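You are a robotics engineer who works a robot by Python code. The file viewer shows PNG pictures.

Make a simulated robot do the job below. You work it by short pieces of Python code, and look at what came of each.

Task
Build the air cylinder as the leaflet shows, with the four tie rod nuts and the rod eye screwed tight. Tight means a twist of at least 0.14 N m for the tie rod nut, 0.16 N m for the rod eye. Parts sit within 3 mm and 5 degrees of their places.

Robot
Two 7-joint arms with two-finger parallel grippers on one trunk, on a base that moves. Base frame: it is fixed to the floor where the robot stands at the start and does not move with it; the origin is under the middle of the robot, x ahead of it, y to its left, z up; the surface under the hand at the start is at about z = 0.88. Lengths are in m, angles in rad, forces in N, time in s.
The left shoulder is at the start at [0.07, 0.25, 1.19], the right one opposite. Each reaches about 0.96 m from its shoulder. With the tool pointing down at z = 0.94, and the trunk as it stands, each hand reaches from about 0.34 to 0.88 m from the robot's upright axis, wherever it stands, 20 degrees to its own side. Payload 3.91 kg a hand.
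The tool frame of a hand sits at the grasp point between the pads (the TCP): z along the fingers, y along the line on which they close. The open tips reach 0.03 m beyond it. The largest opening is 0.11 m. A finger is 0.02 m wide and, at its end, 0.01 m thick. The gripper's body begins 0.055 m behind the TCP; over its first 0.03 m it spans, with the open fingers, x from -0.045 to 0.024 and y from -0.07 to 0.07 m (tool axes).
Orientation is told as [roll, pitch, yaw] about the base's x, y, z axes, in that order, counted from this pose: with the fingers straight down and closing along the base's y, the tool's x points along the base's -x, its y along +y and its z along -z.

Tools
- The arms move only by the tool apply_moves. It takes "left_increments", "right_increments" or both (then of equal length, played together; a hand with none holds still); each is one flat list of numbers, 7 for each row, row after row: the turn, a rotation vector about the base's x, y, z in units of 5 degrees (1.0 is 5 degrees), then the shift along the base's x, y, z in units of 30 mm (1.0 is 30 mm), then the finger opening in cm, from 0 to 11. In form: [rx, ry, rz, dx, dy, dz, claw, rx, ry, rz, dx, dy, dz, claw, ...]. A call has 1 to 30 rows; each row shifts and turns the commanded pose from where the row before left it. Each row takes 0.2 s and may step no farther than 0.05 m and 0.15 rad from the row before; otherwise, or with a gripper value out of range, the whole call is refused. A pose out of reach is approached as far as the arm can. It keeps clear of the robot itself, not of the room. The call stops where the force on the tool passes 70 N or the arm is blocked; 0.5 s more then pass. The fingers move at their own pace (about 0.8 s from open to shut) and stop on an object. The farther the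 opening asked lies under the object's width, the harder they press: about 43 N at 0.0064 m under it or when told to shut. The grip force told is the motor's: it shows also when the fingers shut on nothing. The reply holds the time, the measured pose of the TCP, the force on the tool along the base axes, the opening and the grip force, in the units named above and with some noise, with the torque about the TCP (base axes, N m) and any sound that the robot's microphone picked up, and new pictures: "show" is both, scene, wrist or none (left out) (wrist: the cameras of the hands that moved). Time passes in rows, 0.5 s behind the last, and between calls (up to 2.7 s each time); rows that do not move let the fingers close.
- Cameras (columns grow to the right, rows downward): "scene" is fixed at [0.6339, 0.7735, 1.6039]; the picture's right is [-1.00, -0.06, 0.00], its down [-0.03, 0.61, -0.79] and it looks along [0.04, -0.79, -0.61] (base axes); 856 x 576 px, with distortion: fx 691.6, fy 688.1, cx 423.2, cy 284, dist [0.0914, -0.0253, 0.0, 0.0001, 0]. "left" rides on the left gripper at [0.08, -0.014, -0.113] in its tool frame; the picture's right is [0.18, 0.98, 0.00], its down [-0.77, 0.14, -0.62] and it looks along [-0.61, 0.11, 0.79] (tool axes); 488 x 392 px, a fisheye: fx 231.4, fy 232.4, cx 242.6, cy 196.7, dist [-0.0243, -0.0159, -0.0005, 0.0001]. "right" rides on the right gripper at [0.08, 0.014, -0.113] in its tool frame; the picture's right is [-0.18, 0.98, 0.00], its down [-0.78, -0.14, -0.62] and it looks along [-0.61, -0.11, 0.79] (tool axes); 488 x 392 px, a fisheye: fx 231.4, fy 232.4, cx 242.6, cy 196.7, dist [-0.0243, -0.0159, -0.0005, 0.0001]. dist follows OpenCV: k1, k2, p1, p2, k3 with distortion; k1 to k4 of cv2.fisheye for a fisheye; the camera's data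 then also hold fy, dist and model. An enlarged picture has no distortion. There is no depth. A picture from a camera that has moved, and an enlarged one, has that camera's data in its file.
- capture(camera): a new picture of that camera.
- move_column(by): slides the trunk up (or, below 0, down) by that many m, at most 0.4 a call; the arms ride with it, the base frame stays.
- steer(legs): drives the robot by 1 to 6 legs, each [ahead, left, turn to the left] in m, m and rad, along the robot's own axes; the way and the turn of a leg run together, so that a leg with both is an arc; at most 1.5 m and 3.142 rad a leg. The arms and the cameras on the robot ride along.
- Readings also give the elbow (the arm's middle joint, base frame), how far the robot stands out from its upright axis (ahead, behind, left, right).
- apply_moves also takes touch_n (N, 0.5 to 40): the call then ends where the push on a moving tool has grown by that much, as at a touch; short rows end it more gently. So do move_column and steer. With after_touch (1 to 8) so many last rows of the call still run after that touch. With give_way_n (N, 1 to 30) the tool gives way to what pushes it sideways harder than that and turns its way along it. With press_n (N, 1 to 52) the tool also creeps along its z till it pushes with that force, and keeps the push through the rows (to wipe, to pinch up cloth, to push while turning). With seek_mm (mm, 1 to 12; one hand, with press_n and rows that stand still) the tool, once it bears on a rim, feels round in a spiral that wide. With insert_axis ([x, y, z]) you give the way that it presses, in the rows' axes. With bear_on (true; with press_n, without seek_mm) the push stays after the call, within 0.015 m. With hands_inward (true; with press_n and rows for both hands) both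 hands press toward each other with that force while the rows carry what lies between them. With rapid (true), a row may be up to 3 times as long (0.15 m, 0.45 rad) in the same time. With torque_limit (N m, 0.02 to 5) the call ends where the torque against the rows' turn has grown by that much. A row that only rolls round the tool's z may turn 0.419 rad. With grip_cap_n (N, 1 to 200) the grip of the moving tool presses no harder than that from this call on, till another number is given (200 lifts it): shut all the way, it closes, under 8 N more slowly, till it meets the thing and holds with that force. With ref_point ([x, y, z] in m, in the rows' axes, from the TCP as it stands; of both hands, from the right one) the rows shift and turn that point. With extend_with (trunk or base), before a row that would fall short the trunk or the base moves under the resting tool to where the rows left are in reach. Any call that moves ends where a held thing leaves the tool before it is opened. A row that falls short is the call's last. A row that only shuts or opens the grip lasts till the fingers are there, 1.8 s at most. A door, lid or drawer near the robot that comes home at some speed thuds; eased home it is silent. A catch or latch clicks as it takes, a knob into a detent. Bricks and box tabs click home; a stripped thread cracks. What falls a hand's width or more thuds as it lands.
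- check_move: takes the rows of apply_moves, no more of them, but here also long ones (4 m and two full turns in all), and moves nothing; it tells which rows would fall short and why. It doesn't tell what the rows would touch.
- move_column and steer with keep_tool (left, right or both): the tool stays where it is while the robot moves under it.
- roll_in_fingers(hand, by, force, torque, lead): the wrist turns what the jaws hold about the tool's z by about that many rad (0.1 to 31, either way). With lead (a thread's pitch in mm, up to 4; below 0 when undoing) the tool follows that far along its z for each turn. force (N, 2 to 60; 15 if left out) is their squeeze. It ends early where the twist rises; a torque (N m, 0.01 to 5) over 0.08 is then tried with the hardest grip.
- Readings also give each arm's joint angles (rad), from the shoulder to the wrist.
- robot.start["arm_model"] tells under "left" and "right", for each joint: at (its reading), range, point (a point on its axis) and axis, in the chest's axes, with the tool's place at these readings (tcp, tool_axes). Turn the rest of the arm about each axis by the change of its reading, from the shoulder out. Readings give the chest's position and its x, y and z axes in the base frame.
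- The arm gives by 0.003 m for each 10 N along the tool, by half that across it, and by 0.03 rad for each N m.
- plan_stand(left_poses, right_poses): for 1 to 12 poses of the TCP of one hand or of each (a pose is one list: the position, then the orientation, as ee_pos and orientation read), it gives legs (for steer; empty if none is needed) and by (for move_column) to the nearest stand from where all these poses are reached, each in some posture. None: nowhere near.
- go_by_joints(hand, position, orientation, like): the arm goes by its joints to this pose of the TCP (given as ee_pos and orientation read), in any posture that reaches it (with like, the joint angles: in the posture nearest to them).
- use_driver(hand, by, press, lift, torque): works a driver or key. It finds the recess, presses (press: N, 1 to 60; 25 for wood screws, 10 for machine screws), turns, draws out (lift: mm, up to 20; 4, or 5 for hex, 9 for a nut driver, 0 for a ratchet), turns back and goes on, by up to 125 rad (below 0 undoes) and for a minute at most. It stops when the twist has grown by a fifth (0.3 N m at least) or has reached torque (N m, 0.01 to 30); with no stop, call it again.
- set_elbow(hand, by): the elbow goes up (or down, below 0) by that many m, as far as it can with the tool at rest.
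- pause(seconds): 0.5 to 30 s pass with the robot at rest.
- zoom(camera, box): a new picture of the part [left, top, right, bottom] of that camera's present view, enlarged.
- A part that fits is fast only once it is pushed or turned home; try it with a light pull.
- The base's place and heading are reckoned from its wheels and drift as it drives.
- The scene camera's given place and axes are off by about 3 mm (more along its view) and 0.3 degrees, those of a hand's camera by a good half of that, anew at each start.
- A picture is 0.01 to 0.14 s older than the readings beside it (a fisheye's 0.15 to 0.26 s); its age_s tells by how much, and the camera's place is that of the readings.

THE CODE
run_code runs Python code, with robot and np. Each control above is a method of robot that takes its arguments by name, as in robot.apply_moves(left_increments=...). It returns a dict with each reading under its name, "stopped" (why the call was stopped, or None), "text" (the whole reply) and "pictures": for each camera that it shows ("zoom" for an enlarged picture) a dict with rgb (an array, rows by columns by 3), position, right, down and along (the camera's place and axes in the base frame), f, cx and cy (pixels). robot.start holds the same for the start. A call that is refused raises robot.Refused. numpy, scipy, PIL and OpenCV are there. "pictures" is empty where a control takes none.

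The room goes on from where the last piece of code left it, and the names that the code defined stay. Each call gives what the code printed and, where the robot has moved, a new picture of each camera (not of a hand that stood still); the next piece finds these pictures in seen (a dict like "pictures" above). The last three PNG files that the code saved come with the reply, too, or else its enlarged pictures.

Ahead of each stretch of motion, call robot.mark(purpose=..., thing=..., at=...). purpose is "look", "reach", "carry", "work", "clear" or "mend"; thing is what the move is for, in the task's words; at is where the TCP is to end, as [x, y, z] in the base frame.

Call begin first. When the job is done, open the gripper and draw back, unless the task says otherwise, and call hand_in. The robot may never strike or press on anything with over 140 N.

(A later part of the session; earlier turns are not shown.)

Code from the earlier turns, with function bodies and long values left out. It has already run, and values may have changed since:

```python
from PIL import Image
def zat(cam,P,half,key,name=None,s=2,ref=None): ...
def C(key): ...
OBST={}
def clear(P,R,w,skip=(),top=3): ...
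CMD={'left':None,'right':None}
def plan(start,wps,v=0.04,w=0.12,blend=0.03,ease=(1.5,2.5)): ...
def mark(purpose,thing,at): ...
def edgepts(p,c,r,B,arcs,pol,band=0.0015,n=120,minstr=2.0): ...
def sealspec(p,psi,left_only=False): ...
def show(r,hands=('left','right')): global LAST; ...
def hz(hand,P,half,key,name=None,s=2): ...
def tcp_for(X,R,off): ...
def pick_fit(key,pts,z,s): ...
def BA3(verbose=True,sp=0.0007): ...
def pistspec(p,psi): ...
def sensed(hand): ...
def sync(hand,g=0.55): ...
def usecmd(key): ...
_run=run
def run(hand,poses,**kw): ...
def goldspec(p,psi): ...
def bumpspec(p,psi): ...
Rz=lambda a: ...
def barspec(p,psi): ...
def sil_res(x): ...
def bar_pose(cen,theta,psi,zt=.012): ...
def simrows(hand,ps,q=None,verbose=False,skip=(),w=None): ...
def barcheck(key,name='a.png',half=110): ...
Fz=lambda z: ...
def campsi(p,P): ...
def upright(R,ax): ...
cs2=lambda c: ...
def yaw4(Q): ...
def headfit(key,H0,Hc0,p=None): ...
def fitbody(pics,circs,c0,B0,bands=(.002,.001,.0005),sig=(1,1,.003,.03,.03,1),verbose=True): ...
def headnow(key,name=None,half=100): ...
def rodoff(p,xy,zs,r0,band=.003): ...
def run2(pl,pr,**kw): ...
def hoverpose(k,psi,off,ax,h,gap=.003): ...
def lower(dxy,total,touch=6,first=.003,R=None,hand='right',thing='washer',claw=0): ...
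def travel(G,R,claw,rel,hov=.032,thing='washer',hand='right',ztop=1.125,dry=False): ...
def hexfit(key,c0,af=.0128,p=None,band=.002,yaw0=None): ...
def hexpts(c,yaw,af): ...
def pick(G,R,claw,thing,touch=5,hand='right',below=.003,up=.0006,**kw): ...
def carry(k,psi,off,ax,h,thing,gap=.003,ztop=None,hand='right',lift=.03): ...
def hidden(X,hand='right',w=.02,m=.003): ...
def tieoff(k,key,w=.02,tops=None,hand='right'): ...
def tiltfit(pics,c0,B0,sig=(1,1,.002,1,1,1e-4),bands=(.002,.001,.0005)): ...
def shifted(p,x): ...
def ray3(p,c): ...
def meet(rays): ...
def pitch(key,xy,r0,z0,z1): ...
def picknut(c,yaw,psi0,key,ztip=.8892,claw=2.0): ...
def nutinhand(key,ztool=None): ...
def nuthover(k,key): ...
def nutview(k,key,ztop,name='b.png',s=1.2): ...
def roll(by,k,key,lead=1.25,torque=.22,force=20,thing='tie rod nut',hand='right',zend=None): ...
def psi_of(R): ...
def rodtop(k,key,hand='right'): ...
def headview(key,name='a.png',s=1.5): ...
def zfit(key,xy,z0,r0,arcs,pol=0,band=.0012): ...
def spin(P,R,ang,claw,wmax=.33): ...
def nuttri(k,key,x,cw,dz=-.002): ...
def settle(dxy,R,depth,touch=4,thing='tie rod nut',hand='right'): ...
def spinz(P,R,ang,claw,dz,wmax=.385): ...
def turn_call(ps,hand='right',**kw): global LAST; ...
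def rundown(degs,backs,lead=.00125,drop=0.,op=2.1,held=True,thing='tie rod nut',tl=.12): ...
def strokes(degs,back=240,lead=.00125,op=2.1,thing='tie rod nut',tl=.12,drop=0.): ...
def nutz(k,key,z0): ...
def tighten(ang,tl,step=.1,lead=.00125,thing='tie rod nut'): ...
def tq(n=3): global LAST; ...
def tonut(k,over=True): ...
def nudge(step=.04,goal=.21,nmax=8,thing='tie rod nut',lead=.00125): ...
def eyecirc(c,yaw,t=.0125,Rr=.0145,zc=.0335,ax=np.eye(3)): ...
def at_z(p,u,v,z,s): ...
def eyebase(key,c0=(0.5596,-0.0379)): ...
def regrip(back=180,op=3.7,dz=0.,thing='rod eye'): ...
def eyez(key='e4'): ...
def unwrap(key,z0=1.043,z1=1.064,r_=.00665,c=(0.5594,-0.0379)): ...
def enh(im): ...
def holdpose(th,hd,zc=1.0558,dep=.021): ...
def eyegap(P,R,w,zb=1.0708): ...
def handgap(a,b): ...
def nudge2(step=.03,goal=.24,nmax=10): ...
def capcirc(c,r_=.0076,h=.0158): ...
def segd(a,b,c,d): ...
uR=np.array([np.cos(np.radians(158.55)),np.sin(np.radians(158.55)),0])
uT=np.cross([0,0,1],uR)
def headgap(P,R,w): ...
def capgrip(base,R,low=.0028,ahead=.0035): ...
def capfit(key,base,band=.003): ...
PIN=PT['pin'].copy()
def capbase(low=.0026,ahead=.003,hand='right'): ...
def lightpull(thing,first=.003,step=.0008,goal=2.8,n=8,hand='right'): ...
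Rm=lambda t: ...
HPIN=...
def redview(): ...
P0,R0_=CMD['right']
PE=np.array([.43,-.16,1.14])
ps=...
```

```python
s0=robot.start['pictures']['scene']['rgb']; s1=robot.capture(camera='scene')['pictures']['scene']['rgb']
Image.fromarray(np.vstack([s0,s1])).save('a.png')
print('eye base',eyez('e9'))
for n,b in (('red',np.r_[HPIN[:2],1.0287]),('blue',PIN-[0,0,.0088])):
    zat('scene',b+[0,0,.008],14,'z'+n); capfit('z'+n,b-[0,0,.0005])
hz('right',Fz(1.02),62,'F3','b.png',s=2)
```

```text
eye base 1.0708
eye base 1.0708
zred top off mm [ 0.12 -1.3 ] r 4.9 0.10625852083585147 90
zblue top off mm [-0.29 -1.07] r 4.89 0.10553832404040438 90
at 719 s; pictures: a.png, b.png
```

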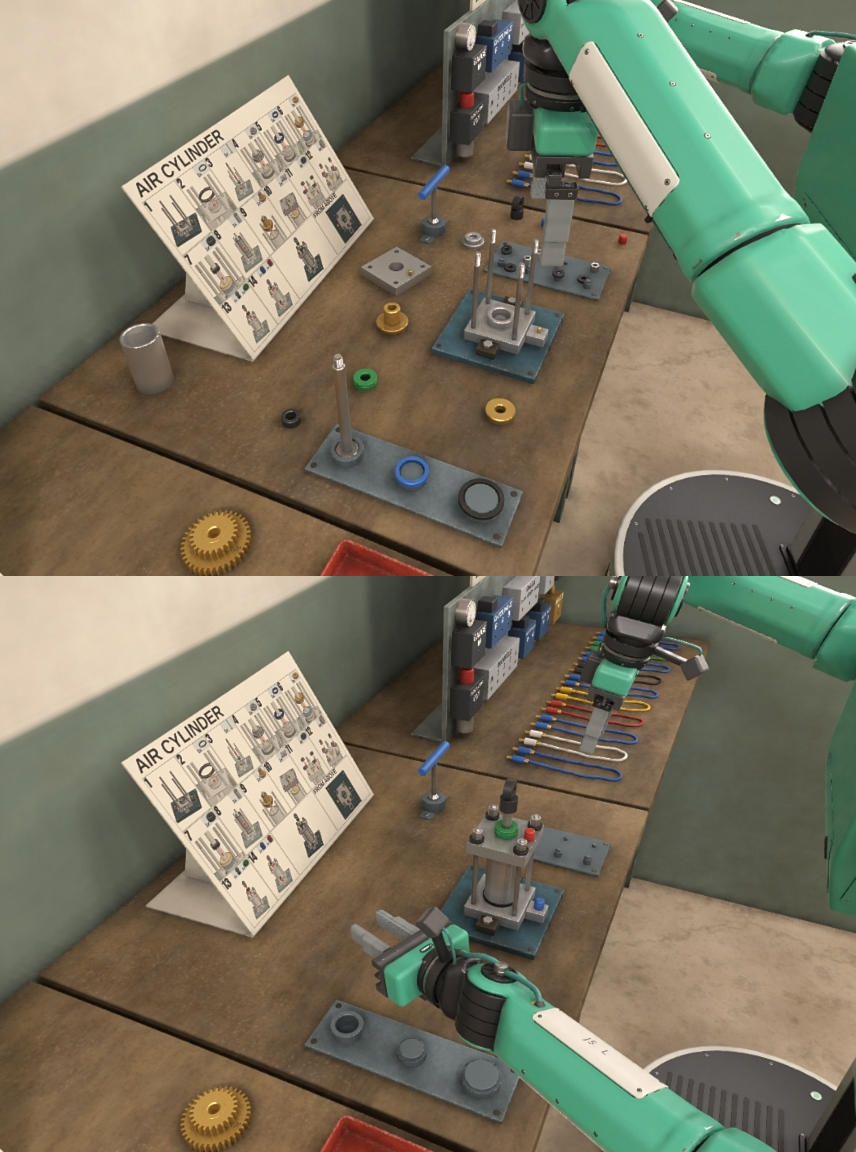

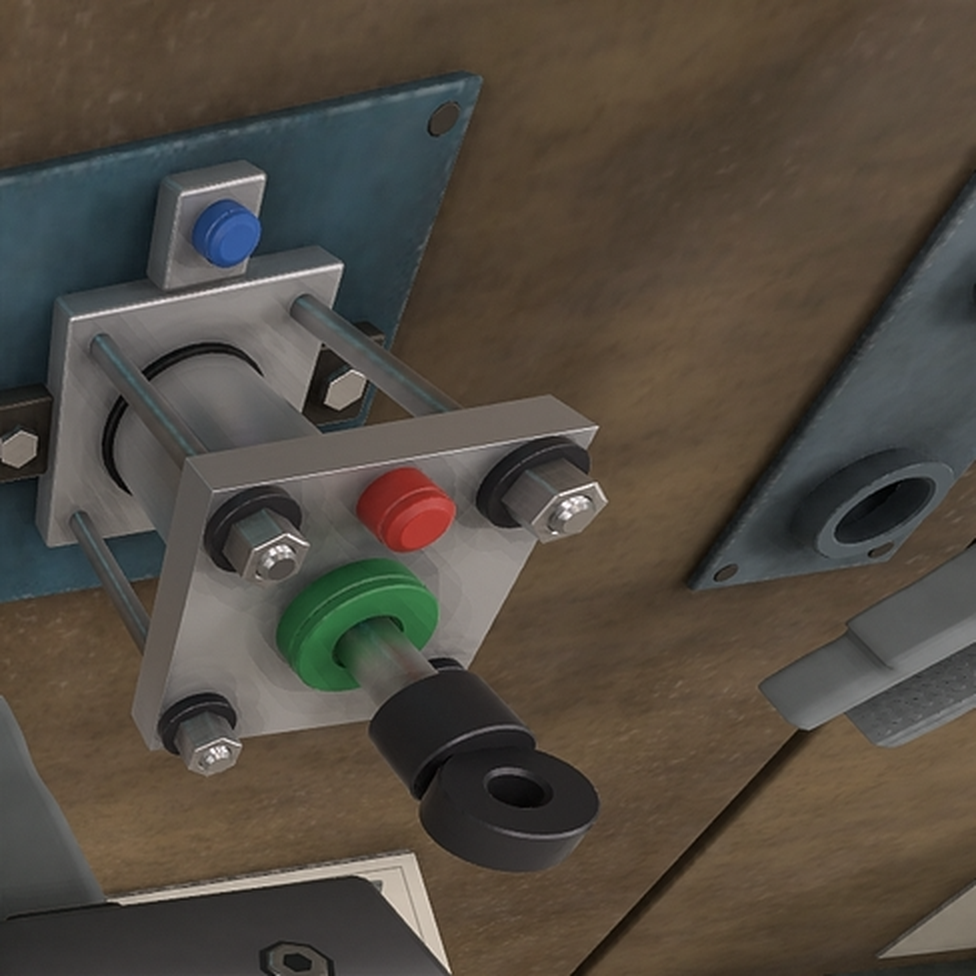

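Request:
hand_in()

```text
Handed in.
```

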